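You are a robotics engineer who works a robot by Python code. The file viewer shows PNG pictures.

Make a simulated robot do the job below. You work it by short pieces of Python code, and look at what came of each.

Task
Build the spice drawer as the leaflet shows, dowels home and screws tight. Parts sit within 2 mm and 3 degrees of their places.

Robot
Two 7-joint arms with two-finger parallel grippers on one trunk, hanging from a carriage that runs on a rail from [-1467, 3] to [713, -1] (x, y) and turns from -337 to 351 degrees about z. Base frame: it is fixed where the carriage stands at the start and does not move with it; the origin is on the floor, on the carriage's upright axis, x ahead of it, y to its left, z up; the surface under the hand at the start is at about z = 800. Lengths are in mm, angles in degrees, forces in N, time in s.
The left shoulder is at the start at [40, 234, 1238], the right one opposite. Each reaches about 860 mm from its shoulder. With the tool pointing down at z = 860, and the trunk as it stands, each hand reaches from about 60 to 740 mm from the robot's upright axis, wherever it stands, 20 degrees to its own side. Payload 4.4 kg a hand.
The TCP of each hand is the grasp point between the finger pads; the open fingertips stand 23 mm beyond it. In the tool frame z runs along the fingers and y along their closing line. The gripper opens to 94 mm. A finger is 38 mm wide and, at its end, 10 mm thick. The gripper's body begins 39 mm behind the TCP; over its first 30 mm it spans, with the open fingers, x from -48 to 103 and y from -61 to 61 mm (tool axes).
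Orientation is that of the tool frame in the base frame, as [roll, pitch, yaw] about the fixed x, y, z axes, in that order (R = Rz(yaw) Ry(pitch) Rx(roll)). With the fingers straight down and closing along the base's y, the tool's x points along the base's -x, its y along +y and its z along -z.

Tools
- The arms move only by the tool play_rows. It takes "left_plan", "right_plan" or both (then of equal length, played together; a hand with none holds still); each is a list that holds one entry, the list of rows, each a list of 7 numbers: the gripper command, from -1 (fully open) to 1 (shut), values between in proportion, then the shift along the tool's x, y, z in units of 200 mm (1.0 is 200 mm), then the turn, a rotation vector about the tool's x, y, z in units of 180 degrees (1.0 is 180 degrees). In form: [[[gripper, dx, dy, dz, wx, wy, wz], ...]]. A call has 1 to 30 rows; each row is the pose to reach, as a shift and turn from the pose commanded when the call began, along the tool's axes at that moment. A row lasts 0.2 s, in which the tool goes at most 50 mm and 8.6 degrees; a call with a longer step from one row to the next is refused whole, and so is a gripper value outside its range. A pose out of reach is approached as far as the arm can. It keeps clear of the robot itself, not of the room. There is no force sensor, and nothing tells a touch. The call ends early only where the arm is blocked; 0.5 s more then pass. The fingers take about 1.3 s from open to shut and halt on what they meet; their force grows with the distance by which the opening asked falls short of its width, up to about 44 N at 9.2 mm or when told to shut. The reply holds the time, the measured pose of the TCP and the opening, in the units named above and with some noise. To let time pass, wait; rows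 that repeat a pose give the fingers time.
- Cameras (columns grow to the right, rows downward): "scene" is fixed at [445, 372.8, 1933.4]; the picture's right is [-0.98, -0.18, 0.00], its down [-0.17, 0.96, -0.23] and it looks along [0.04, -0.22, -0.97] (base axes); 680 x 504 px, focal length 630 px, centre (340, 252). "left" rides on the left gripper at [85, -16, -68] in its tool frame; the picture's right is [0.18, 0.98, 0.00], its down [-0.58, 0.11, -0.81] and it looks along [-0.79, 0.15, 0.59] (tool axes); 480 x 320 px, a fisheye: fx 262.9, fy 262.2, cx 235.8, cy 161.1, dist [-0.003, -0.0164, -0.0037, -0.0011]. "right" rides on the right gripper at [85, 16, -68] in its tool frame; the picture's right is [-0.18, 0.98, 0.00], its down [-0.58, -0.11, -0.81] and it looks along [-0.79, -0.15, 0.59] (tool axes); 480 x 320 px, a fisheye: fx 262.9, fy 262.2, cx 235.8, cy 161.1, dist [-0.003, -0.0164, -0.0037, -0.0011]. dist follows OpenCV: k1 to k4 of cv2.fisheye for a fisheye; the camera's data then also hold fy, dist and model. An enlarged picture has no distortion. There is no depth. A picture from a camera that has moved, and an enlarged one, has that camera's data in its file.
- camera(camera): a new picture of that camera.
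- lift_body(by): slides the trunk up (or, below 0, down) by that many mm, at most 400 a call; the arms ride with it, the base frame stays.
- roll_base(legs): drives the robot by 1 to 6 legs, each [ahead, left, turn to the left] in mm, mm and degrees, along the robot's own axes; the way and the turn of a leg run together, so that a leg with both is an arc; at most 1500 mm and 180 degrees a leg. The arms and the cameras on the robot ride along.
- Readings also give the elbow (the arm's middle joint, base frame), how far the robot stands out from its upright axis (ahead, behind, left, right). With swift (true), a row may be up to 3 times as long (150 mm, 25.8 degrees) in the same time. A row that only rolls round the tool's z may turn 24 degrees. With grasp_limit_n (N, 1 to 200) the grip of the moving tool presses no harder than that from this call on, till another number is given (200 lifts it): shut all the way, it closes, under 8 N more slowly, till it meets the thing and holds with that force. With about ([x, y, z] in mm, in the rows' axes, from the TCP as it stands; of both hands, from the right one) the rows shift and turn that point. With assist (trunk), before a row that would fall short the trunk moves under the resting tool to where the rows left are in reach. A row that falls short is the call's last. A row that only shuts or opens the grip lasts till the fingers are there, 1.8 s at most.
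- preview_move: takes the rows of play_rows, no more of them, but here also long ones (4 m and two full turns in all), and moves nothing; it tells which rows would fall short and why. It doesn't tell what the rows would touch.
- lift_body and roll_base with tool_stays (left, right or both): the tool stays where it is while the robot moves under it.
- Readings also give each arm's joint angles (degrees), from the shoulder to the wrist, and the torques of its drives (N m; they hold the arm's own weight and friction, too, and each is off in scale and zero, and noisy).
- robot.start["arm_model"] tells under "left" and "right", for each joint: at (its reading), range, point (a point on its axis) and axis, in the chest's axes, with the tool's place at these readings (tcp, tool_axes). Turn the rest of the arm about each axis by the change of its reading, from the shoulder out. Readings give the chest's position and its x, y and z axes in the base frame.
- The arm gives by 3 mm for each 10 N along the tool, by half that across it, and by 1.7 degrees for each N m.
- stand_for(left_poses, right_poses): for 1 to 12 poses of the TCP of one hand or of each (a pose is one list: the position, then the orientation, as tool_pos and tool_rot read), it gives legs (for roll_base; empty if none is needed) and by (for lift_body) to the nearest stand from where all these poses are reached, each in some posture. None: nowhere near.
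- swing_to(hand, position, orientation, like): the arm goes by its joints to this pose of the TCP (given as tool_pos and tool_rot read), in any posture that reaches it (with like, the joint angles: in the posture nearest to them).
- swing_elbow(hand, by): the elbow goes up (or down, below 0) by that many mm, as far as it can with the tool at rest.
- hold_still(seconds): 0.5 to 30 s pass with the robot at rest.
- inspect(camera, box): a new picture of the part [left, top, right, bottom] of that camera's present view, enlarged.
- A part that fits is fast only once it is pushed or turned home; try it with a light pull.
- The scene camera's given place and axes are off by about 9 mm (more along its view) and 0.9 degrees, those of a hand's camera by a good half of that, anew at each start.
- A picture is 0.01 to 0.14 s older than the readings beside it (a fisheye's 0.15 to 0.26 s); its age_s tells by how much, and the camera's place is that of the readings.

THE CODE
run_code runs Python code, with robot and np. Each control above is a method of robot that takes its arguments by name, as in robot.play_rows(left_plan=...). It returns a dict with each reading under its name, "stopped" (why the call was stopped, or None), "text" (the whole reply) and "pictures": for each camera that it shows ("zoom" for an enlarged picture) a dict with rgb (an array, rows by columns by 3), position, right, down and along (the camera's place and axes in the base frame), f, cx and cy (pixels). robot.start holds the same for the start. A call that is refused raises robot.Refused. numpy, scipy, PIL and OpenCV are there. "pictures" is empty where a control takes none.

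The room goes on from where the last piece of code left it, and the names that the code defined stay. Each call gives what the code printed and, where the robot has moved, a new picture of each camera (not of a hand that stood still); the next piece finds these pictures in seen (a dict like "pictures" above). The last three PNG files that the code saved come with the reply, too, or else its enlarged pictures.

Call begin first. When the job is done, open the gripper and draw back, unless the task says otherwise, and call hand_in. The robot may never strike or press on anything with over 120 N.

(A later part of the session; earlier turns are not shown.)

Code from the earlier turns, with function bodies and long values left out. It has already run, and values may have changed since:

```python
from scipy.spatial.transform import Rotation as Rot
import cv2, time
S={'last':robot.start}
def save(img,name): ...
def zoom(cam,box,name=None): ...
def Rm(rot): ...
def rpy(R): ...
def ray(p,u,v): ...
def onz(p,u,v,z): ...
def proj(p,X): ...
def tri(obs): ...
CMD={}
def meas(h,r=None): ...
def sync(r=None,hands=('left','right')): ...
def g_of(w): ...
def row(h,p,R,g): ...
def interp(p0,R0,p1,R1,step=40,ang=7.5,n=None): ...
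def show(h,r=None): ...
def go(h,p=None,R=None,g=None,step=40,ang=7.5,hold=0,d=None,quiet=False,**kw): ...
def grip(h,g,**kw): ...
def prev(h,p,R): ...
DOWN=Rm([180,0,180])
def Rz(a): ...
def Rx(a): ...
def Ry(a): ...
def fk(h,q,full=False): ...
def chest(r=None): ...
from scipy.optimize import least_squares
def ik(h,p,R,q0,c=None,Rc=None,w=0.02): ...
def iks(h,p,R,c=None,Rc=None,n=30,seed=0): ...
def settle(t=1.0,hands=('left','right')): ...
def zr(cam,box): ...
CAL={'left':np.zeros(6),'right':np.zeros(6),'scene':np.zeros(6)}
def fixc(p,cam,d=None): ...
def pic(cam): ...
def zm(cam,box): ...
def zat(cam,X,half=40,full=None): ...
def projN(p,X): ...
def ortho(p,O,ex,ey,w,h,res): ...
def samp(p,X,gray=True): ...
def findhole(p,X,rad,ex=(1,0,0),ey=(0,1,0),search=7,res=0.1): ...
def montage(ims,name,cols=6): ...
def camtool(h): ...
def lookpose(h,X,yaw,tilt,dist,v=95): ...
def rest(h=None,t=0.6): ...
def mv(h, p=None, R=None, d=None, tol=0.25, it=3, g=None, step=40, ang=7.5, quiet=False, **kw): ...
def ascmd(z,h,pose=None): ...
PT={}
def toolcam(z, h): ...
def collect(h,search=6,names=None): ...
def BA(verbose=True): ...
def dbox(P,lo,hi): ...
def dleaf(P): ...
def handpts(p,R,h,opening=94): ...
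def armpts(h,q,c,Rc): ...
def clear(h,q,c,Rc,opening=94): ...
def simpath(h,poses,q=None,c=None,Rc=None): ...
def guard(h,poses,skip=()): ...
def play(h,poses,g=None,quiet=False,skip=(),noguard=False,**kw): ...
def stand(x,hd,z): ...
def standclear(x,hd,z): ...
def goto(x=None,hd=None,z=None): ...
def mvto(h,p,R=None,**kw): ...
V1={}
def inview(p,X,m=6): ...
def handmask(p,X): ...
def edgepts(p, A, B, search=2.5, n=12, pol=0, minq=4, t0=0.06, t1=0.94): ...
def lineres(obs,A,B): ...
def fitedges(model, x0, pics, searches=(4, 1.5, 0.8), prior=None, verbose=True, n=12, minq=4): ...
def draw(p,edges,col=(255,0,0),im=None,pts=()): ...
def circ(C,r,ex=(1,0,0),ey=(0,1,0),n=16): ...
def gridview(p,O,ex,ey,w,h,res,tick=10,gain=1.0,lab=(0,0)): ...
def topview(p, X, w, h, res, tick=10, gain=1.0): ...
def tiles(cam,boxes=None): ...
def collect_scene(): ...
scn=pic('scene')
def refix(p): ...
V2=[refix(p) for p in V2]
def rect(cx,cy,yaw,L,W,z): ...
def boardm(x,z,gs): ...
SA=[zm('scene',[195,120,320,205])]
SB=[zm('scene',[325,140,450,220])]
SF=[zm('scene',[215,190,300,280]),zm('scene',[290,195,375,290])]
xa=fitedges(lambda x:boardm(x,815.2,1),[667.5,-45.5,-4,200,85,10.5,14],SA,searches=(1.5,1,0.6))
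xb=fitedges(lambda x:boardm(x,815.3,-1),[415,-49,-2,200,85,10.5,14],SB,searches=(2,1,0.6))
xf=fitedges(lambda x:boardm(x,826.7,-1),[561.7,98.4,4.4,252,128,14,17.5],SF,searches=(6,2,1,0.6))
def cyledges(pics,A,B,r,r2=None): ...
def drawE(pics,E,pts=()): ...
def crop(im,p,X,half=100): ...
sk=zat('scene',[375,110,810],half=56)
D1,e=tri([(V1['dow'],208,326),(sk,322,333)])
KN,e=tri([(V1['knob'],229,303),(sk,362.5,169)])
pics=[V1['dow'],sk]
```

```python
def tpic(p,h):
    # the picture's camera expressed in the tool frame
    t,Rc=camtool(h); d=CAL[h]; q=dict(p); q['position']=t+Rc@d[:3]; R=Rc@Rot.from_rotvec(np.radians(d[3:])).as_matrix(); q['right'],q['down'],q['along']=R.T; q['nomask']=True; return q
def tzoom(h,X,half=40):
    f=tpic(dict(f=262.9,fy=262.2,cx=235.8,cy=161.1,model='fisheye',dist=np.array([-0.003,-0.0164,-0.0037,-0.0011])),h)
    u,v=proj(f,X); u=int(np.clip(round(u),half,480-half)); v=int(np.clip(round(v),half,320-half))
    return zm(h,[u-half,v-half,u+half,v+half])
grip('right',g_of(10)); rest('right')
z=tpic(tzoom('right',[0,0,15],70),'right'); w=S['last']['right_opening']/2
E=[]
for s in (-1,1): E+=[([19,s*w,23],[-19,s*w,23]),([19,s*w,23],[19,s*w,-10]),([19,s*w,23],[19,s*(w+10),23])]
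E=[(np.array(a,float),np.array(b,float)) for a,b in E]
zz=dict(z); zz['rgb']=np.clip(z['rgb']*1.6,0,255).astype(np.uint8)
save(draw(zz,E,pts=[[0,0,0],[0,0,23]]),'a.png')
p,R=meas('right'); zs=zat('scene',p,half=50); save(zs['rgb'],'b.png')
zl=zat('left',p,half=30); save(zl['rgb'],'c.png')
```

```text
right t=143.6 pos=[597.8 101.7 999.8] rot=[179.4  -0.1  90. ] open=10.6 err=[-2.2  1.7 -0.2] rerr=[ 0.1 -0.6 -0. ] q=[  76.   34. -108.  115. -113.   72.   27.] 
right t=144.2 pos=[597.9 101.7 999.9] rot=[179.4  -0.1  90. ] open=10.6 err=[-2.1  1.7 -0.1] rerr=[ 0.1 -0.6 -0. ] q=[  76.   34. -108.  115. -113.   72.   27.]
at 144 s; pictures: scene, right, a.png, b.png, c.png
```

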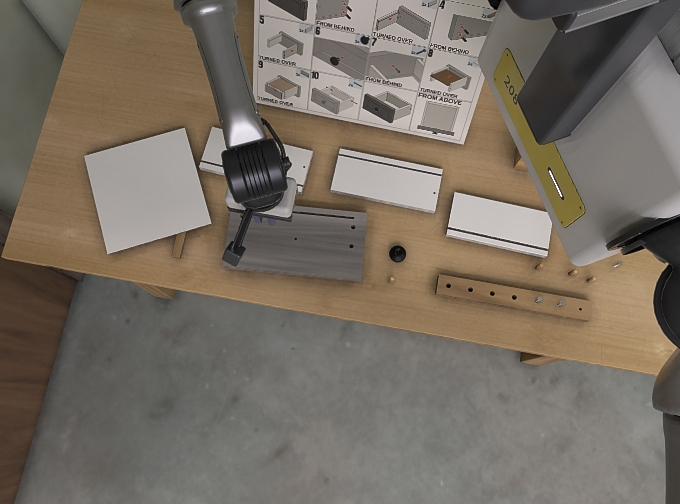

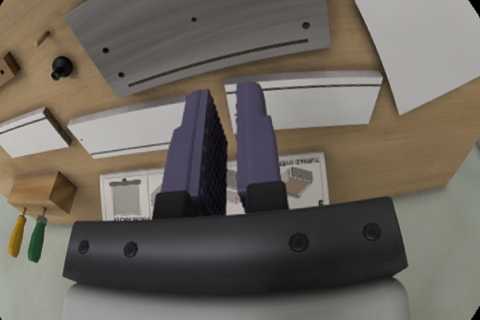

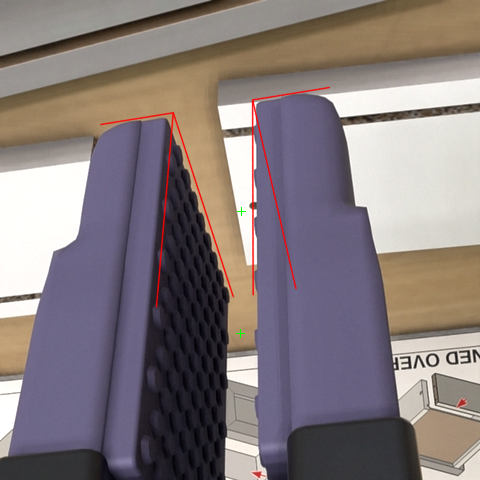

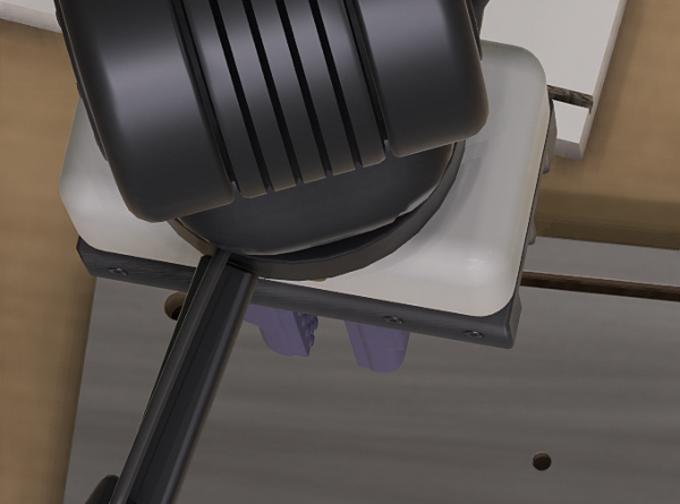

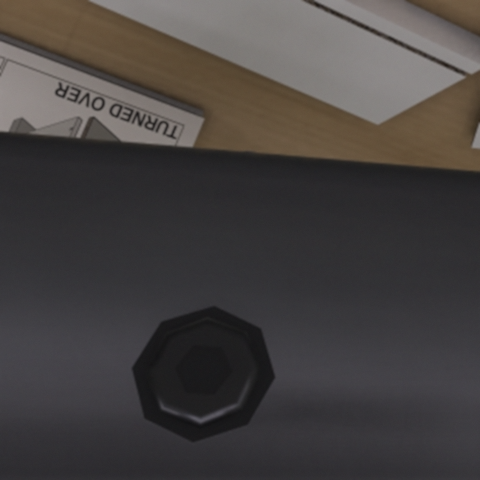

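```python
def segbox(O,X,lo,hi):
    d=X-O; d=np.where(np.abs(d)<1e-9,1e-9,d); t1=(np.array(lo)-O)/d; t2=(np.array(hi)-O)/d
    tn=np.minimum(t1,t2).max(-1); tf=np.maximum(t1,t2).min(-1); return (tn<tf)&(tf>0)&(tn<1)
def handmask(p,X):
    cam=p['cam']
    if cam=='scene' or p.get('nomask'): return np.ones(X.shape[:-1],bool)
    t,Rc=camtool(cam); d=CAL[cam]; O=t+Rc@d[:3]; Rt=Rc@Rot.from_rotvec(np.radians(d[3:])).as_matrix()
    Xc=(X-p['position'])@np.c_[p['right'],p['down'],p['along']]; Xt=O+Xc@Rt.T; w=p.get('opening',94)/2
    bad=segbox(O,Xt,[-20,w-.5,-45],[20,w+11,23.5])|segbox(O,Xt,[-20,-w-11,-45],[20,-w+.5,23.5])|segbox(O,Xt,[-20,w-.5,-45],[22,w+17,3])|segbox(O,Xt,[-20,-w-17,-45],[22,-w+.5,3])|segbox(O,Xt,[-48,-63,-100],[27,63,-35])
    return ~bad
_fixc=fixc
def fixc(p,cam,d=None):
    q=_fixc(p,cam,d)
    if cam!='scene' and 'opening' not in q: q['opening']=S['last'][cam+'_opening']; q['raw']['opening']=q['opening']
    return q
def place(p,h,pose):
    # give a hand picture the camera pose that follows from a tool pose
    q=tpic(p,h); P,R=pose; q['position']=P+R@q['position']
    for k in('right','down','along'): q[k]=R@q[k]
    q['nomask']=False; return q
def readpose(h):
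    f=pic(h); P,Rn=toolcam(f,h); t,Rc=camtool(h); R=Rn@Rc.T; return P-R@t,R
LINES=[]   # known straight edges in the room (A,B,pol)
def register(h,names=None,search=2.5,setcmd=True,vis=None,lines=True,verbose=True):
    P,R=readpose(h); f=place(pic(h),h,(P,R)); obs=[]; ims=[]; lo=[]
    for n,(X,rad) in PT.items():
        if names is not None and n not in names: continue
        d=X-f['position']; L=np.linalg.norm(d)
        if L>420 or -d[2]/L<0.4: continue
        ring=X+(rad+0.7)*np.array([[1,0,0],[-1,0,0],[0,1,0],[0,-1,0],[0,0,0]])
        if not(inview(f,ring,14).all() and handmask(f,ring).all()): continue
        z=place(zat(h,X,full=f),h,(P,R))
        if not inview(z,ring,3).all(): continue
        Y,s,r_,v=findhole(z,X,rad,search=search); cv2.putText(v,f'{n} {s:.2f} {r_:.1f}',(2,10),0,0.35,(255,255,0),1); ims.append(v)
        if s>0.36: obs.append((n,X,R.T@(Y-z['position'])/np.linalg.norm(Y-z['position'])))
    if lines and LINES:
        T=[place(t,h,(P,R)) for t in tiles(h)]
        for A,B,pol in LINES:
            for t in T:
                for o,d in edgepts(t,A,B,search=2.0,n=14,pol=pol,minq=12): lo.append((A,B,R.T@d))
    O=tpic(f,h)['position']
    def res(e):
        Rn=Rot.from_rotvec(np.radians(e[3:])).as_matrix()@R; C=P+e[:3]+Rn@O; out=[e/np.array([.6,.6,.6,.1,.1,.1])]
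        for n,X,d in obs: out.append(np.cross(Rn@d,X-C)/0.05)
        if lo:
            A=np.array([l[0] for l in lo]);B=np.array([l[1] for l in lo]);D=np.array([l[2] for l in lo])@Rn.T
            N=np.cross(B-A,D); N/=np.linalg.norm(N,axis=1)[:,None]; out.append(((C-A)*N).sum(1)/0.2)
        return np.concatenate(out)
    so=least_squares(res,np.zeros(6),loss='soft_l1'); so=least_squares(res,so.x,loss='cauchy',f_scale=2); e=so.x; sd=np.sqrt(np.diag(np.linalg.inv(so.jac.T@so.jac)))
    pose=(P+e[:3],Rot.from_rotvec(np.radians(e[3:])).as_matrix()@R)
    if verbose: print('reg',[o[0] for o in obs],len(lo),'pos',pose[0],'rpy',rpy(pose[1]),'corr',e[:3],'sd',sd[:3],'vs cmd',pose[0]-CMD[h][0])
    if setcmd: CMD[h]=pose
    if vis and ims: montage(ims,vis)
    return pose
for n in ('r1','r2','r3','r4'): PT[n][1]=4.5
PT['r4'][0]=PT['r3'][0]+[-40,0,0]; PT['r7'][0]=onz(scn,581,309.5,818.4)
PT['sA'][1]=PT['sB'][1]=2.2
grip('right',g_of(24),quiet=True)
YAW=4.37; RD=Rz(YAW)@DOWN
OFFX=8.0
def tcp_for(X,R,t): return np.array(X,float)-R@np.array(t,float)
mvto('right',[450,140,930],Rz(-30)@DOWN,quiet=True)
mvto('right',tcp_for([D1[0],D1[1],830.3],RD,[OFFX,0,11+25]),RD); rest()
pose=register('right',vis='a.png')
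z=place(tzoom('right',[OFFX,0,45],50),'right',pose)
save(draw(z,circ([D1[0],D1[1],800.2],3)+circ([D1[0],D1[1],830.3],3)),'b.png')
```

```text
right t=148.9 pos=[385.6 140.4 865.6] rot=[-180.     0.  -175.8] open=24.4 err=[ 0.74 -0.6  -0.7 ] rerr=[-0.   -0.   -0.17] q=[  67.    2. -131.  108. -129.   62.  -30.] 
reg [] 0 pos [385.71 139.96 865.89] rpy [ 179.99    0.03 -175.79] corr [0. 0. 0.] sd [0.6 0.6 0.6] vs cmd [ 0.85 -1.03 -0.41]
at 150 s; pictures: scene, right, b.png
```

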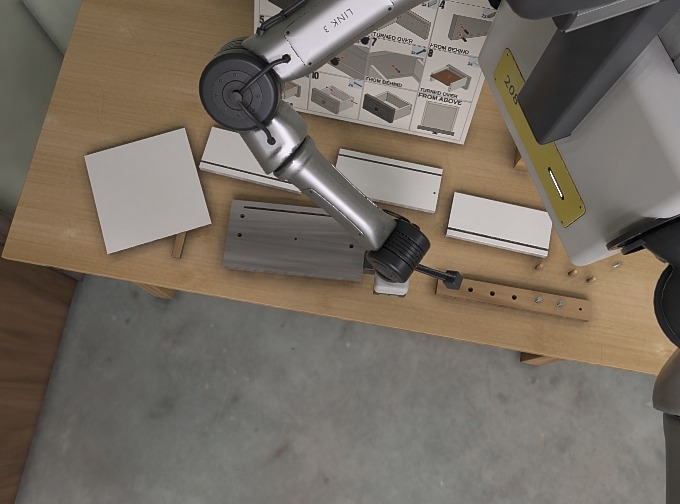

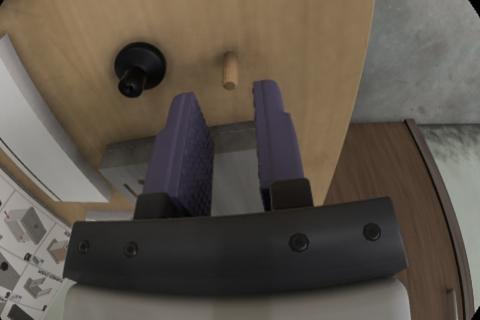

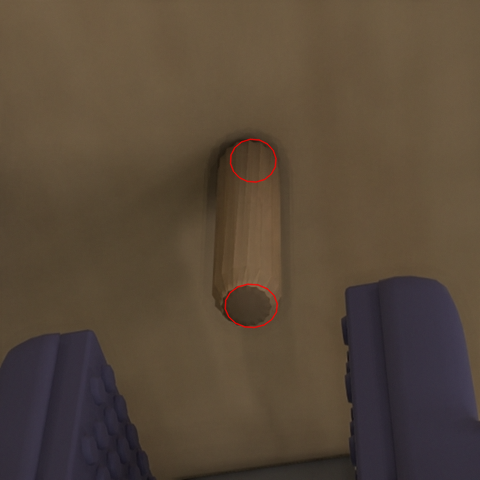

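```python
def fitdowel(z,X0,ztop=830.3):
    # top disc centre and the two flanks of a standing dowel
    def model(x):
        return cyledges([z],[x[0],x[1],ztop-26],[x[0],x[1],ztop-4],3.95)+[(a,b,0) for a,b in circ([x[0],x[1],ztop],2.75,n=12)]
    x=fitedges(lambda x:model(x)[:2],X0[:2],[z],searches=(2,1),prior=[3,3],verbose=False)
    return x
x=fitdowel(z,D1); print(x)
go('right',tcp_for([D1[0],x[1],830.3],RD,[OFFX,0,11]),RD,step=12); rest()
P0=readpose('right'); print(P0[0])
za=tpic(tzoom('right',[OFFX,0,28],40),'right')
grip('right',1.0); rest('right')
zb=tpic(tzoom('right',[OFFX,0,28],40),'right')
go('right',d=[0,0,45],step=20); rest()
zc=tpic(tzoom('right',[OFFX,0,28],40),'right')
E=circ([OFFX,0,41],2.8)+circ([OFFX,0,11],2.8)
montage([draw(k,E) for k in (za,zb,zc)],'a.png')
```

```text
[375.98 139.97]
right t=150.5 pos=[385.2 141.7 840.2] rot=[-180.     0.  -175.4] open=24.4 err=[ 0.34  1.12 -1.1 ] rerr=[-0.   -0.    0.23] q=[  63.    3. -129.  103. -131.   63.  -33.] 
[385.7  142.1  840.59]
right t=152.1 pos=[385.4 141.8 840.5] rot=[ 179.9    0.  -175.4] open=6.2 err=[ 0.54  1.22 -0.8 ] rerr=[0.1  0.01 0.23] q=[  63.    3. -129.  103. -131.   63.  -33.] 
right t=152.7 pos=[385.4 141.8 840.5] rot=[ 179.9    0.  -175.4] open=6.2 err=[ 0.54  1.22 -0.8 ] rerr=[0.1  0.01 0.23] q=[  63.    3. -129.  103. -131.   63.  -33.] 
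right t=153.8 pos=[384.9 141.9 887.8] rot=[ 179.9    0.  -175.4] open=6.2 err=[0.04 1.32 1.5 ] rerr=[0.1  0.01 0.23] q=[  67.    4. -127.  111. -128.   67.  -31.]
at 154 s; pictures: scene, right, a.png
```

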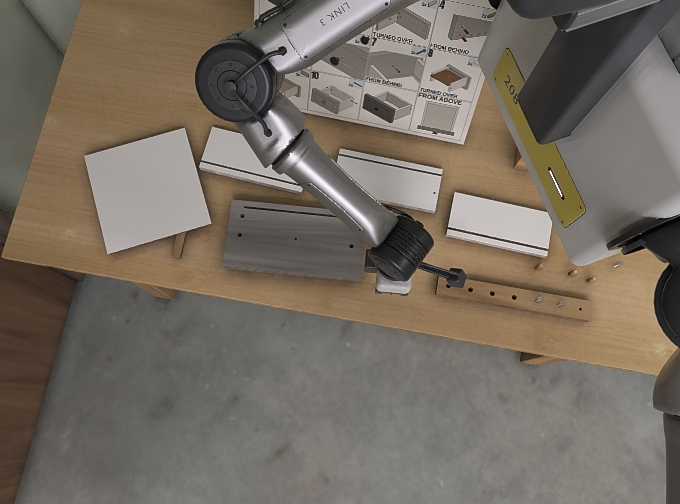

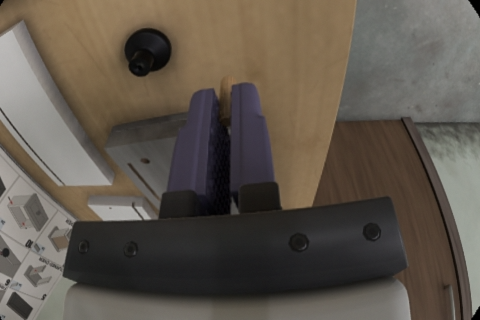

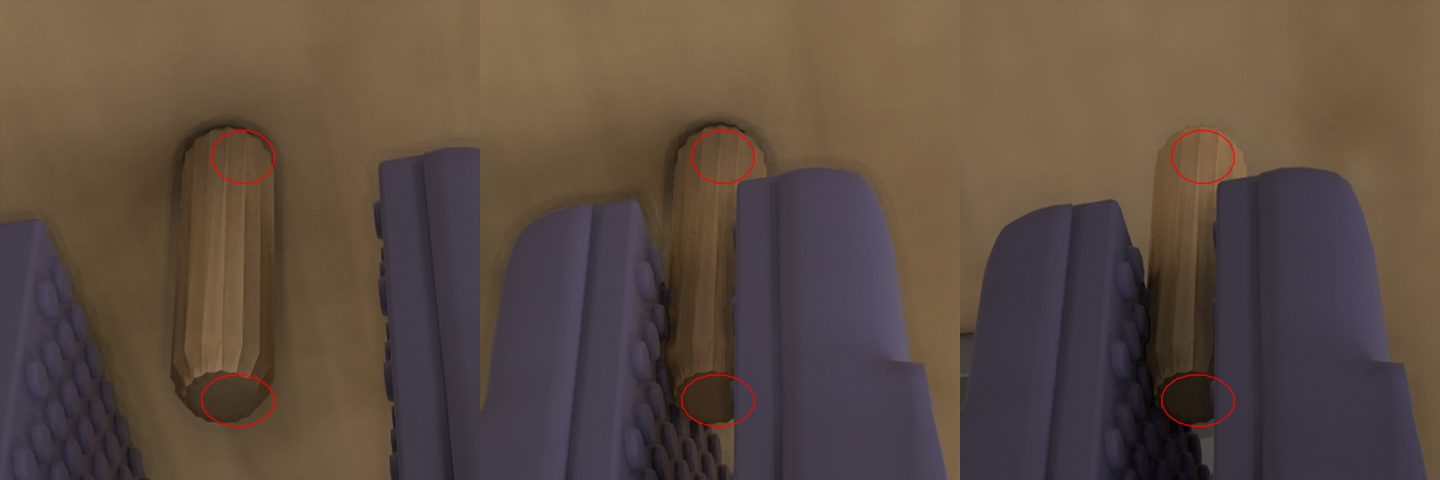

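```python
LINES=[e for e in boardm(xf,826.7,-1)[:5]]
TIP=np.array([8.2,-0.3,41.0])
go('right',[500,110,900],RD,quiet=True)
H=PT['f3'][0]
mvto('right',tcp_for(H+[0,0,16],RD,TIP),RD); rest()
pose=register('right',vis='a.png')
print('tip',pose[0]+pose[1]@TIP-H)
z=place(tzoom('right',[OFFX,0,45],40),'right',pose)
save(draw(z,circ(H,4)+circ(pose[0]+pose[1]@TIP,2.8)),'b.png')
```

```text
right t=156.9 pos=[676.   71.8 882.9] rot=[ 179.8    0.2 -175.8] open=6.2 err=[ 1.22 -2.42 -0.86] rerr=[ 0.21 -0.18 -0.17] q=[  76.   32. -125.   94. -110.   50.  -80.] 
reg ['f3', 'f4'] 26 pos [676.52  71.95 882.84] rpy [ 179.89    0.15 -175.74] corr [ 1.16  0.37 -0.23] sd [0.18 0.12 0.17] vs cmd [ 1.75 -2.27 -0.92]
tip [ 1.85 -2.17 15.05]
at 158 s; pictures: scene, right, a.png, b.png
```

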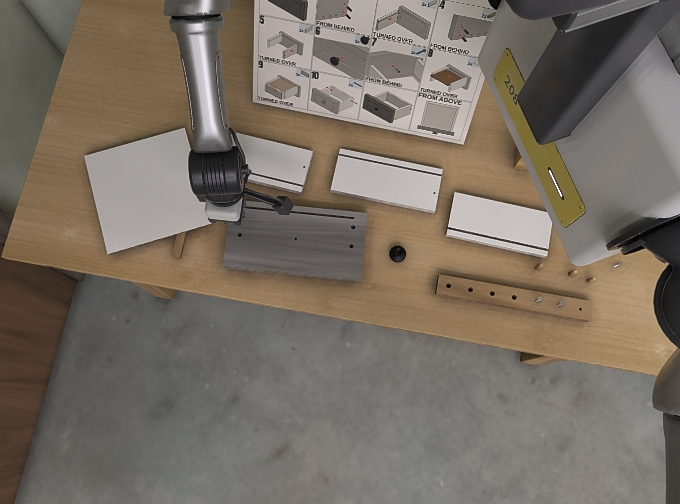

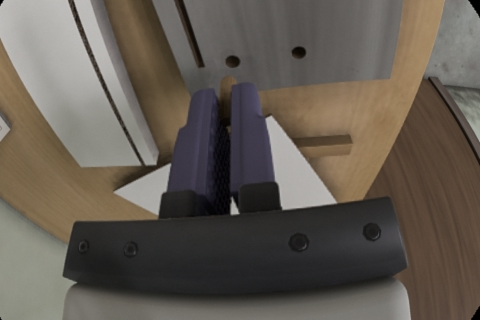

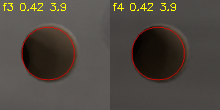

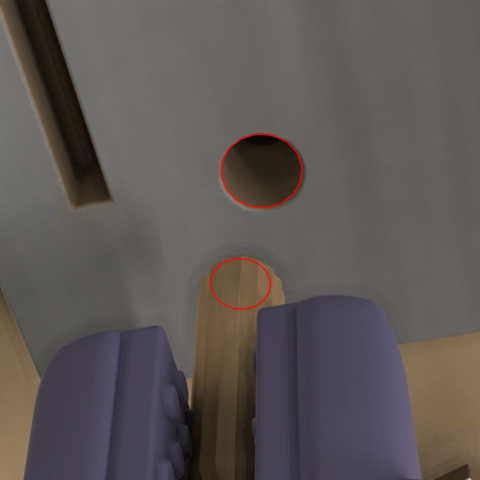

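```python
def servo(h,X,R,tip,names=None,tol=0.3,it=4,back=(0,0,4),**kw):
    for k in range(it):
        tgt=tcp_for(X,R,tip); p0,R0=CMD[h]
        if np.linalg.norm(tgt-p0)<2.5: play(h,[(tgt+np.array(back),R),(tgt,R)],quiet=True)
        else: go(h,tgt,R,step=12,quiet=True)
        rest(t=0.5); pose=register(h,names=names,verbose=False,**kw); e=pose[0]+pose[1]@tip-X
        print('servo err',e,'rot',np.degrees(Rot.from_matrix(pose[1]@R.T).as_rotvec()))
        if np.linalg.norm(e[:2])<tol and abs(e[2])<1: break
    return pose
pose=servo('right',H+[0,0,2.5],RD,TIP,names=['f4'])
z=place(tzoom('right',[OFFX,0,41],30),'right',pose)
save(draw(z,circ(H,4)+circ(pose[0]+pose[1]@TIP,2.8)),'b.png')
save(zat('scene',H,half=45)['rgb'],'a.png')
```

```text
servo err [-0.75  0.61  1.14] rot [ 0.    0.42 -0.23]
servo err [0.26 0.67 0.55] rot [-0.2  -0.38  0.09]
servo err [ 0.05 -0.19  0.71] rot [0.17 0.25 0.05]
at 162 s; pictures: scene, right, b.png, a.png
```

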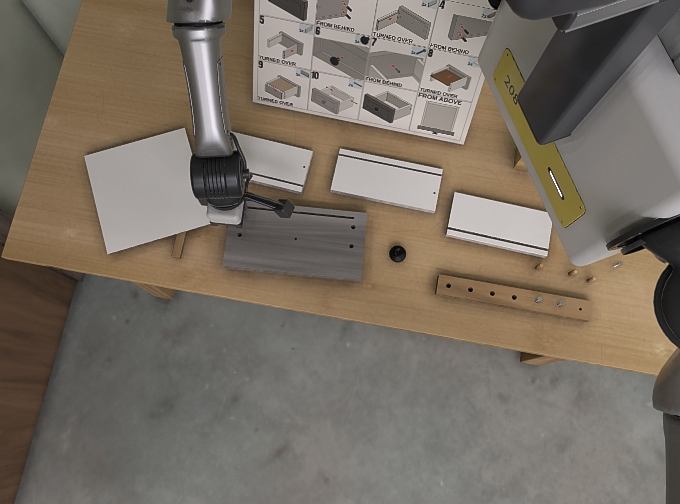

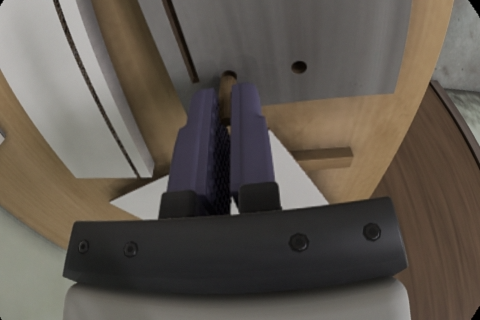

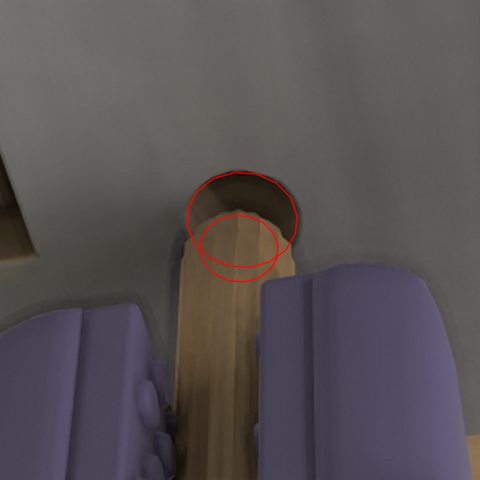

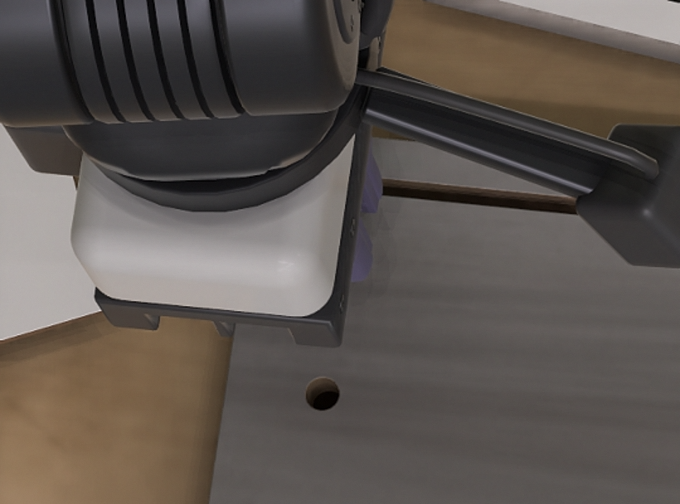

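```python
ims=[]
for dz in (5,4,4,4):
    go('right',d=[0,0,-dz],step=2.5,quiet=True); rest(t=0.5)
    pose=register('right',names=['f4'],setcmd=False,verbose=False)
    print('cmd tip',CMD['right'][0]+CMD['right'][1]@TIP-H,'true',pose[0]+pose[1]@TIP-H,S['last']['right_joint torques'])
    z=place(tzoom('right',[OFFX,0,28],36),'right',pose)
    ims.append(cv2.resize(draw(z,circ(H,4)+circ(pose[0]+pose[1]@(TIP-[0,0,30]),2.8)),(320,320),interpolation=cv2.INTER_AREA))
montage(ims,'a.png')
```

```text
cmd tip [ 0.05 -0.19 -1.79] true [-0.17  0.84 -2.18] [17.73, 1.16, 5.05, 0.54, -0.25, -0.02, -0.06]
cmd tip [ 0.05 -0.19 -5.79] true [ 2.16  0.13 -4.57] [15.94, 1.15, 4.08, 0.42, -0.32, -0.07, 0.01]
cmd tip [ 0.05 -0.19 -9.79] true [ 2.2   0.13 -5.71] [14.42, 0.66, 3.59, -0.48, -0.4, -0.25, -0.02]
cmd tip [  0.05  -0.19 -13.79] true [ 2.13  0.15 -7.7 ] [13.03, 0.61, 2.55, -0.75, -0.4, -0.35, 0.0]
at 166 s; pictures: scene, right, a.png
```

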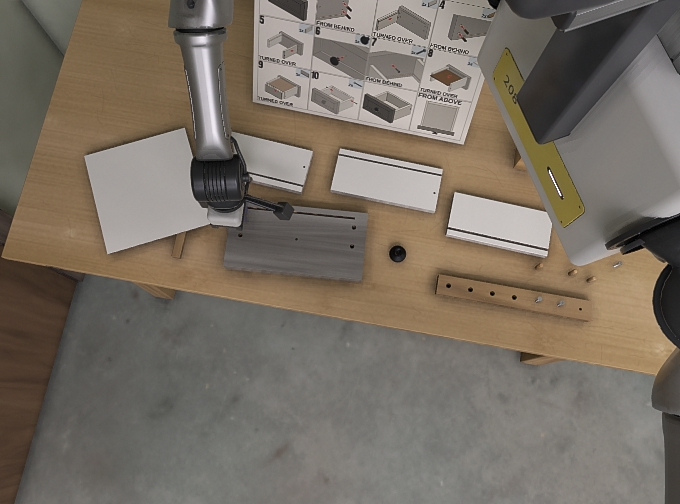

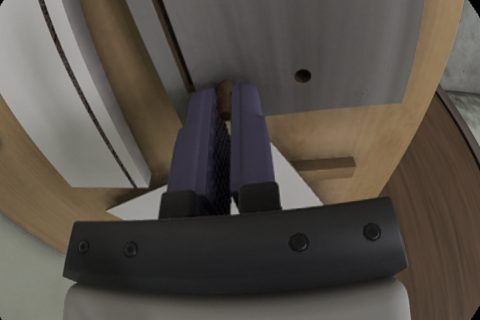

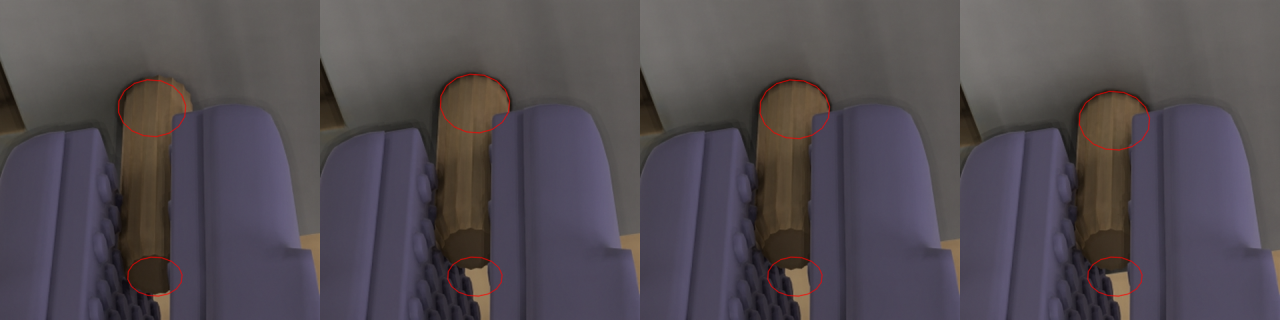

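```python
ims=[]
for dz in (4,4,4):
    go('right',d=[0,0,-dz],step=2.5,quiet=True); rest(t=0.5)
    pose=register('right',names=['f4'],setcmd=False,verbose=False,search=4)
    print('cmd tip',CMD['right'][0]+CMD['right'][1]@TIP-H,'true',pose[0]+pose[1]@TIP-H,'read',meas('right')[0]+meas('right')[1]@TIP-H,S['last']['right_joint torques'])
    z=place(tzoom('right',[OFFX,0,28],36),'right',pose)
    ims.append(cv2.resize(draw(z,circ(H,4)+circ(pose[0]+pose[1]@(TIP-[0,0,30]),2.8)),(320,320),interpolation=cv2.INTER_AREA))
montage(ims,'a.png')
```

```text
cmd tip [  0.05  -0.19 -17.79] true [  0.69   0.08 -10.12] read [  0.26   0.49 -10.09] [12.29, 0.13, 2.09, -1.94, -0.62, -0.4, -0.01]
cmd tip [  0.05  -0.19 -21.79] true [  1.64   0.14 -15.57] read [  2.     0.63 -15.22] [12.76, 0.24, 2.33, -1.3, -0.48, -0.34, -0.06]
cmd tip [  0.05  -0.19 -25.79] true [  3.38   0.27 -17.7 ] read [  1.4    0.33 -17.62] [10.98, -0.13, 1.68, -1.04, -0.39, -0.39, 0.01]
at 170 s; pictures: scene, right, a.png
```

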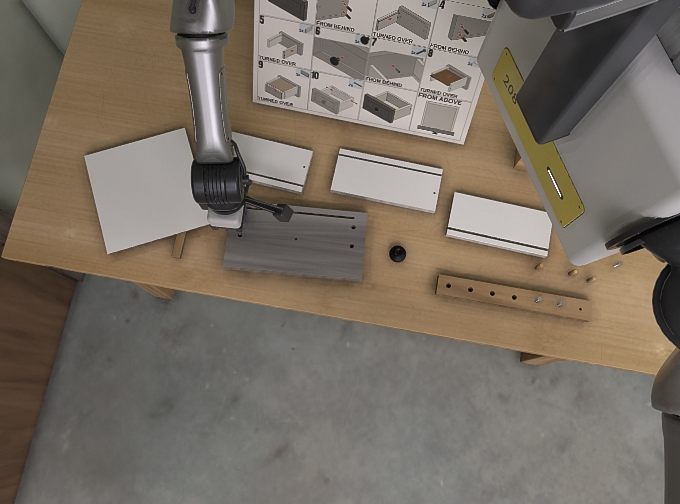

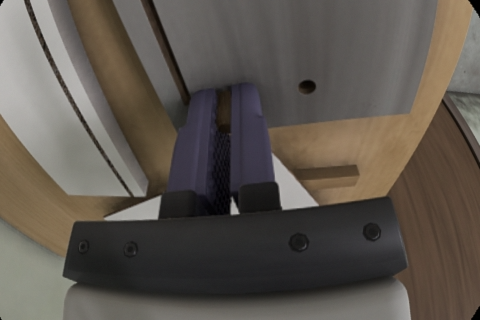

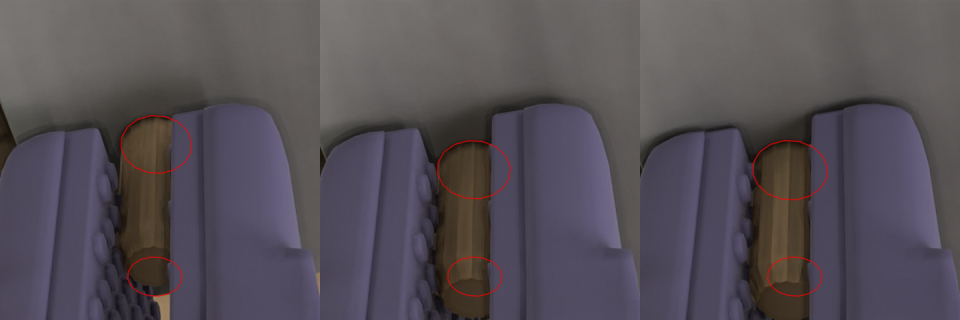

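```python
go('right',d=[0,0,8],step=4,quiet=True); grip('right',g_of(26),quiet=True); go('right',d=[0,0,25],step=12); rest()
def frontpose():
    # the front's place from the scene camera
    global xf,LINES
    f=pic('scene'); old=np.array(xf[:3]); Ps=[zat('scene',np.array([xf[0],xf[1],826.7])+Rz(xf[2])@[a,0,0],half=56,full=f) for a in (-75,75)]
    x=fitedges(lambda x:boardm([x[0],x[1],x[2],252.2,125.58,14.52,14.52],826.7,-1)[:5],xf[:3],Ps,searches=(4,1.5,0.6),minq=10)
    xf=np.r_[x,xf[3:]]; LINES=boardm(xf,826.7,-1)[:5]
    for n,l in FH.items(): PT[n][0]=np.array([x[0],x[1],826.7])+Rz(x[2])@l
    return x
FH={n:Rz(-xf[2])@(PT[n][0]-[xf[0],xf[1],PT[n][0][2]]) for n in('f1','f2','f3','f4','fc')}; print(FH)
frontpose(); H=PT['f3'][0]
pose=register('right',names=['f4'])
def dowelheight(h,H,pose,name='a.png',lo=8,hi=22):
    z=place(zat(h,H+[0,0,10],half=24),h,pose); best=[]
    for t in np.arange(lo,hi,0.1):
        a=np.linspace(0,2*np.pi,48,endpoint=False); U=np.c_[np.cos(a),np.sin(a),0*a]
        best.append((np.abs(samp(z,H+[0,0,t]+U*2.4)-samp(z,H+[0,0,t]+U*3.1)).mean(),t))
    t=max(best)[1]; im=draw(z,circ(H,4)+circ(H+[0,0,t],2.75))
    if name: save(im,name)
    return t,im
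print(dowelheight('right',H,pose)[0])
```

```text
right t=172.4 pos=[675.3  73.  874.7] rot=[ 179.9   -0.2 -175.6] open=26.1 err=[ 0.29 -0.91 -0.24] rerr=[-0.09 -0.05 -0.02] q=[  74.   31. -124.   93. -110.   50.  -81.] 
{'f1': array([-102.58,  -32.79,    0.  ]), 'f2': array([-102.63,    3.23,    0.  ]), 'f3': array([102.76, -32.83,   0.  ]), 'f4': array([102.69,   3.28,   0.  ]), 'fc': array([0.11, 0.23, 0.  ])}
fit [559.5   97.53   4.11] n [10, 7, 14, 12, 12] med [0.01, 0.05, 0.01, 0.01, 0.01]
reg ['f4'] 35 pos [674.62  74.28 873.53] rpy [ 179.84   -0.3  -175.63] corr [-0.34  0.93 -0.41] sd [0.24 0.08 0.16] vs cmd [-0.39  0.36 -1.41]
19.29999999999996
at 173 s; pictures: scene, right, a.png
```

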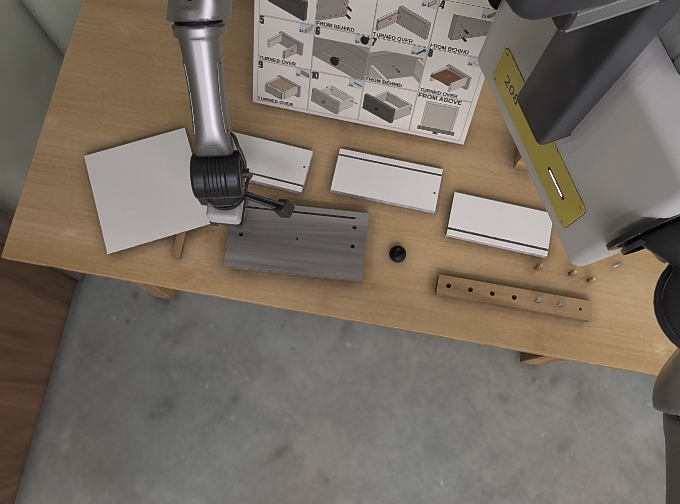

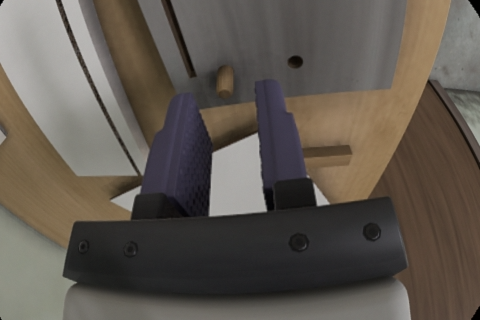

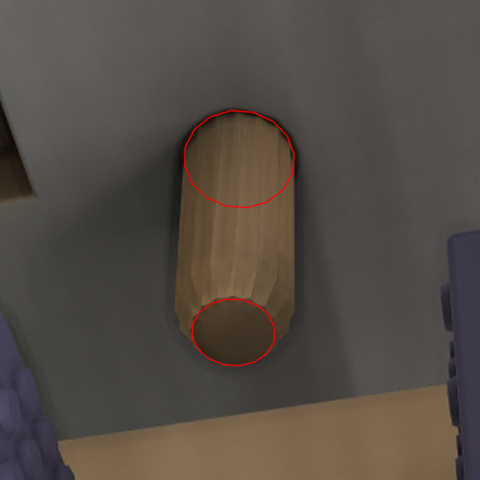

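```python
go('right',d=[-45,20,50]); rest()
pose=register('right',names=['f4','fc'])
H4=PT['f4'][0]
z=place(zat('right',H4,half=12),'right',pose); z['rgb']=np.clip(z['rgb']*2.5,0,255).astype(np.uint8)
im=draw(z,circ(H4,4.0,n=32))
for d,c in ((10,(0,255,0)),(12,(0,255,255)),(15,(255,255,0))): im=draw(z,circ(H4-[0,0,d],4.0,n=32),col=c,im=im)
z2=zat('scene',PT['f2'][0],half=14); z2['rgb']=np.clip(z2['rgb']*2.5,0,255).astype(np.uint8); H2=PT['f2'][0]
im2=draw(z2,circ(H2,4.0,n=32))
for d,c in ((10,(0,255,0)),(12,(0,255,255)),(15,(255,255,0))): im2=draw(z2,circ(H2-[0,0,d],4.0,n=32),col=c,im=im2)
montage([im,im2],'a.png')
```

```text
right t=173.9 pos=[629.2  93.4 922.6] rot=[ 179.7   -0.1 -175.6] open=26.1 err=[-0.42 -0.88 -0.93] rerr=[ 0.15 -0.19  0.03] q=[  79.   30. -124.  104. -112.   55.  -71.] 
reg [] 46 pos [630.    94.21 922.94] rpy [ 179.77   -0.16 -175.63] corr [ 0.37  0.25 -0.62] sd [0.26 0.16 0.13] vs cmd [ 0.38 -0.06 -0.59]
at 174 s; pictures: scene, right, a.png
```

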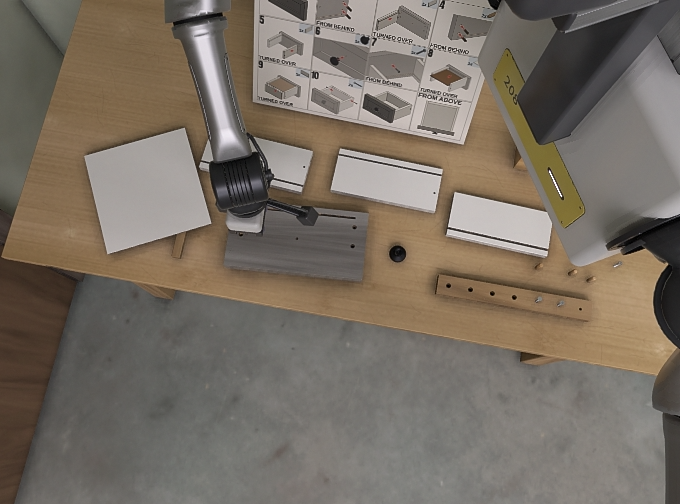

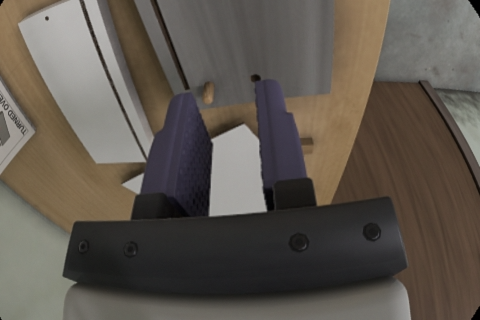

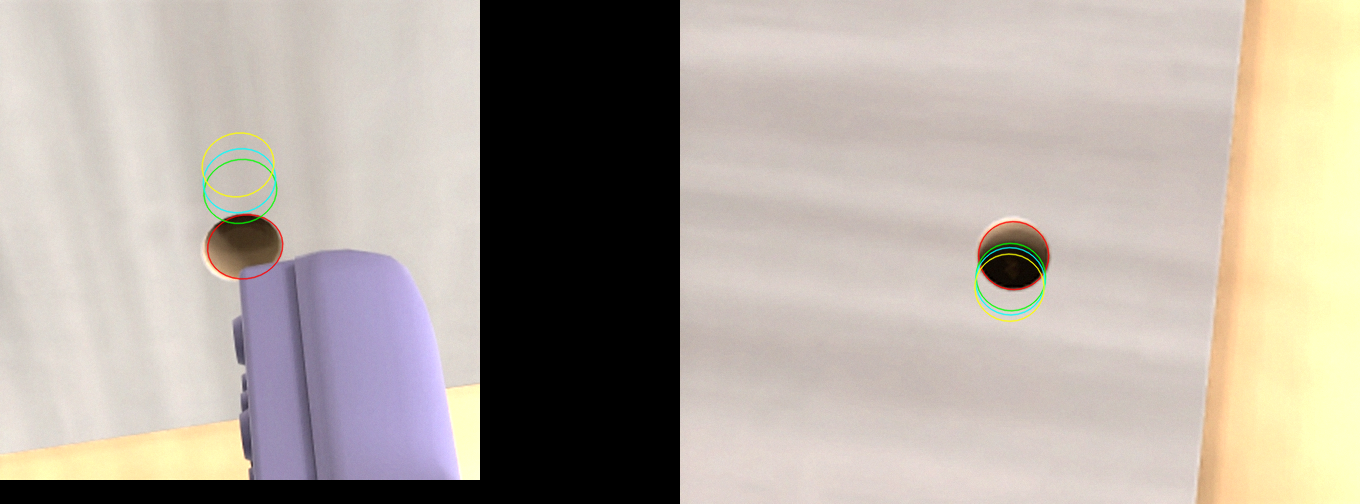

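```python
def findhole(p,X,rad,ex=(1,0,0),ey=(0,1,0),search=7,res=0.1):
    ex=np.array(ex,float);ey=np.array(ey,float); w=2*(search+rad+1.5)
    im,a,b=ortho(p,X,ex,ey,w,w,res); f=np.log(cv2.GaussianBlur(im.astype(np.float32),(0,0),1.0)+10)
    bg=np.median(f.reshape(-1,3),0); d=f-bg; lum=d.mean(-1); ch=d[...,0]-d[...,2]
    D=-np.tanh(np.sqrt((lum/0.45)**2+(ch/0.22)**2)).astype(np.float32)
    gx=cv2.Sobel(D,cv2.CV_32F,1,0); gy=cv2.Sobel(D,cv2.CV_32F,0,1); mag=np.hypot(gx,gy)+1e-6; k_=np.minimum(mag,0.9)/mag; gxs=gx*k_/2; gys=gy*k_/2
    n=int((rad+1)/res); yy,xx=np.mgrid[-n:n+1,-n:n+1]*res; rr=np.hypot(xx,yy)+1e-9; best=None
    for r_ in np.arange(rad-0.3,rad+0.61,0.05):
        k=np.exp(-(rr-r_)**2/(2*0.12**2)); k/=k.sum()
        s=cv2.filter2D(gxs,-1,(k*xx/rr).astype(np.float32))+cv2.filter2D(gys,-1,(k*yy/rr).astype(np.float32))
        s[:n]=0;s[-n:]=0;s[:,:n]=0;s[:,-n:]=0
        i,j=np.unravel_index(np.argmax(s),s.shape)
        if best is None or s[i,j]>best[0]:
            i=int(np.clip(i,1,s.shape[0]-2)); j=int(np.clip(j,1,s.shape[1]-2))
            dj=0.5*(s[i,j-1]-s[i,j+1])/(s[i,j-1]-2*s[i,j]+s[i,j+1]-1e-9); di=0.5*(s[i-1,j]-s[i+1,j])/(s[i-1,j]-2*s[i,j]+s[i+1,j]-1e-9)
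            best=(s[i,j],i+di,j+dj,r_)
    sco,i,j,r_=best; Y=np.array(X,float)+ex*(a[0]+j*res)+ey*(b[0]+i*res)
    vis=np.clip(im*1.8,0,255).astype(np.uint8); cv2.circle(vis,(int(round(j)),int(round(i))),int(round(r_/res)),(255,0,0),1)
    return Y,sco*1.35,r_,cv2.resize(vis,(110,110),interpolation=cv2.INTER_AREA)
ims=[]
for n in('f1','f2','fc'):
    Y,s,r_,v=findhole(zat('scene',PT[n][0],half=56),PT[n][0],PT[n][1],search=2); print(n,Y-PT[n][0],s,r_); ims.append(v)
def pressdowel(H,top,over=14):
    grip('right',1.0,quiet=True)
    T=[0,-4,23]
    go('right',tcp_for(H+[0,0,top+6],RD,T),RD,step=25,quiet=True); rest(t=0.5); sync(hands=('right',))
    go('right',tcp_for(H+[0,0,top-over],RD,T),RD,step=3,quiet=True); rest(t=0.7)
    print('press: tip height',(meas('right')[0]-H)[2]-23,'lag',meas('right')[0]-CMD['right'][0],S['last']['right_joint torques'])
    go('right',d=[0,0,over+8],step=8,quiet=True)
    go('right',tcp_for(H+[0,0,8],RD,[8,0,41]),g=g_of(30),step=15,quiet=True); rest(t=0.6)
pressdowel(H,19.3)
frontpose(); H=PT['f3'][0]; pose=register('right',names=['f4'],vis='b.png')
t,im=dowelheight('right',H,pose,None); print(t); montage(ims+[cv2.resize(im,(330,330))],'a.png')
```

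```text
f1 [-0.02  0.    0.  ] 0.5444804 4.099999999999999
f2 [0.03 0.01 0.  ] 0.5536853 4.149999999999999
fc [-0.05 -0.01  0.  ] 0.5564096 2.5499999999999985
press: tip height 18.399999999999977 lag [-0.54  0.87 13.1 ] [11.01, 0.91, 0.67, -3.65, -1.06, -0.61, -0.06]
fit [559.53  97.54   4.11] n [11, 9, 14, 12, 12] med [0.01, 0.03, 0.02, 0.03, 0.01]
reg ['f4'] 35 pos [672.91  72.45 875.79] rpy [ 179.86   -0.22 -175.66] corr [ 0.61  1.03 -0.36] sd [0.16 0.1  0.15] vs cmd [ 0.59 -0.3   0.09]
18.199999999999964
at 182 s; pictures: scene, right, b.png, a.png
```

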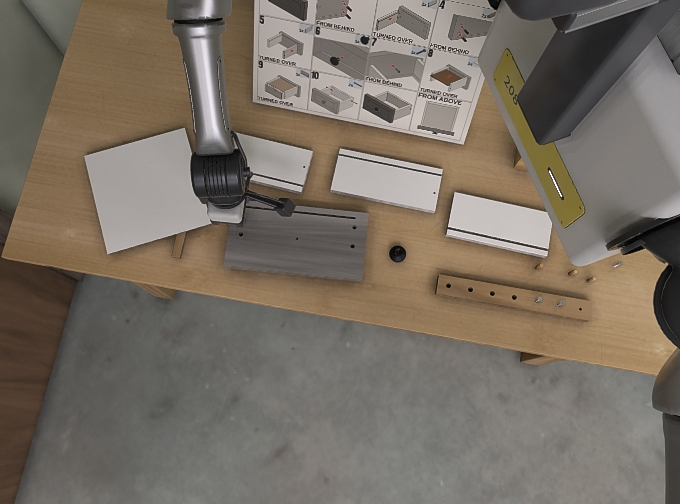

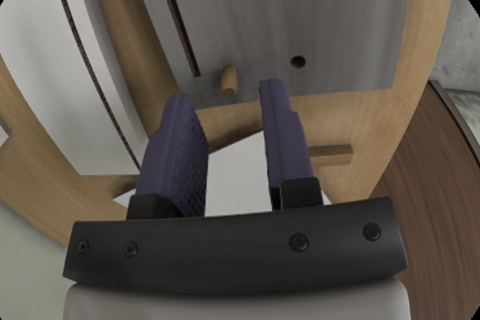

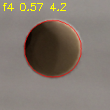

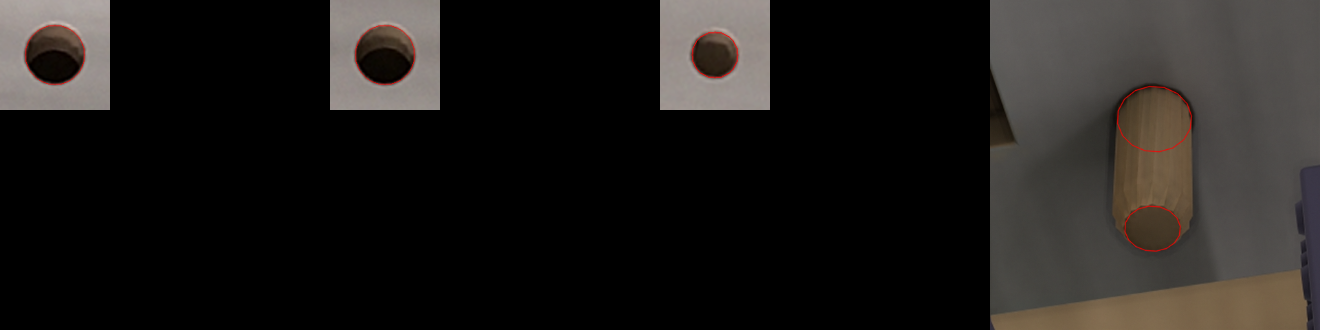

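```python
go('right',[560,130,990],RD,quiet=True)
goto(x=-170,z=1380)
print(S['last']['right_tool_pos'],S['last']['right_elbow'])
mvto('right',[70,90,930],Rz(0)@DOWN); rest()
scn=pic('scene')
Pa=readpose('right'); Ta=[place(t,'right',Pa) for t in tiles('right')]
save(zoom('right',[120,0,360,200])['rgb'],'a.png')
```

```text
stand [-169.2, 2.2, 30.4] [-171.2, 0.6, 1378.7]
[196.8, 132.2, 1012.0] [346.0, -117.0, 1325.2]
right t=189.3 pos=[ 70.   90.6 928.3] rot=[ 179.9   -0.3 -179.9] open=29.9 err=[ 0.   0.6 -1.7] rerr=[0.1 0.3 0.1] q=[  68.   17. -125.  120. -132.   69.  -32.]
at 190 s; pictures: scene, right, left, a.png
```

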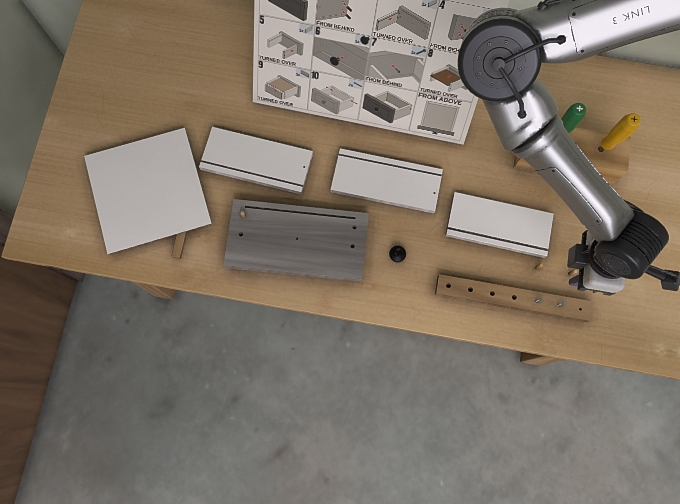

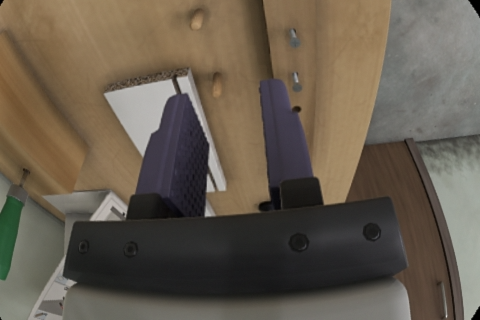

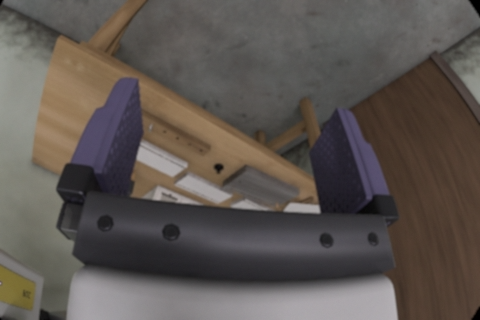

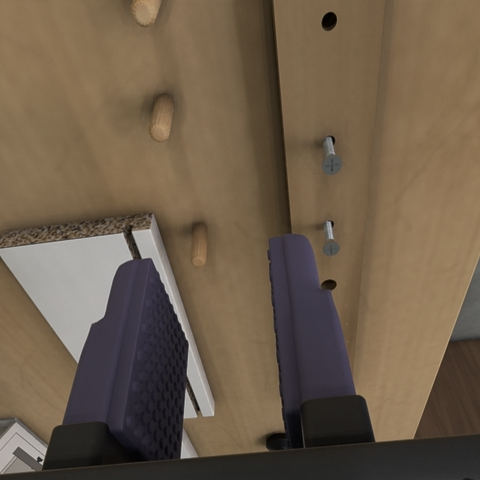

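```python
mvto('right',[-20,90,900],Rz(0)@DOWN,g=-1); rest()
Pb=readpose('right'); f=place(pic('right'),'right',Pb)
zs1=place(zat('right',[-22,50,815],full=f,half=30),'right',Pb)
zs2=place(zat('right',[73,133,828],full=f,half=30),'right',Pb)
zs3=place(zat('right',[40,68,815],full=f,half=40),'right',Pb)
zs4=place(zat('right',[103,0,808],full=f,half=45),'right',Pb)
montage([zs1['rgb'],zs2['rgb'],zs3['rgb'],zs4['rgb']],'a.png',cols=2)
mvto('right',[-60,60,1040],Rz(0)@DOWN); rest()
mvto('right',[-90,150,1100],Rz(0)@DOWN); rest()
sq=zm('scene',[515,240,635,330]); save(sq['rgb'],'b.png')
```

```text
right t=191.4 pos=[-18.3  88.6 900.6] rot=[179.9   0.2 179.7] open=93.8 err=[ 1.7 -1.4  0.6] rerr=[ 0.1 -0.2 -0.3] q=[  58.    8. -126.  118. -139.   76.  -22.] 
right t=193.3 pos=[ -60.6   62.6 1038.5] rot=[-179.6    0.3 -179.9] open=93.8 err=[-0.6  2.6 -1.5] rerr=[-0.4 -0.3  0.1] q=[  63.    2. -116.  139. -127.   94.   -8.] 
TEXT: ["right hand out of reach, approached as far as the arm can: row 1 (row 1: the arm would meet the robot's body; short by 31.0 mm and 0.0 degrees)"]
right t=194.5 pos=[ -62.8   68.7 1042. ] rot=[-179.6    0.3 -179.9] open=93.8 err=[ 27.2 -81.3 -58. ] rerr=[-0.4 -0.3  0.1] q=[  64.    1. -116.  139. -126.   94.   -8.] 
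Traceback (most recent call last):
  File "code24", line 7, in mvto
    sync(hands=(h,)); return go(h,p,R,**kw)
                             ~~^^^^^^^^^^^^
  File "code4", line 38, in go
    return play(h,ps,g,quiet=quiet,**kw)
  File "code23", line 40, in play
    return _play(h,poses,g,quiet,**kw)
  File "code14", line 14, in play
    show(h); sync(hands=(h,)); raise RuntimeError('fell short')
                               ^^^^^^^^^^^^^^^^^^^^^^^^^^^^^^^^
RuntimeError: fell short
at 194 s; pictures: scene, right, a.png
```

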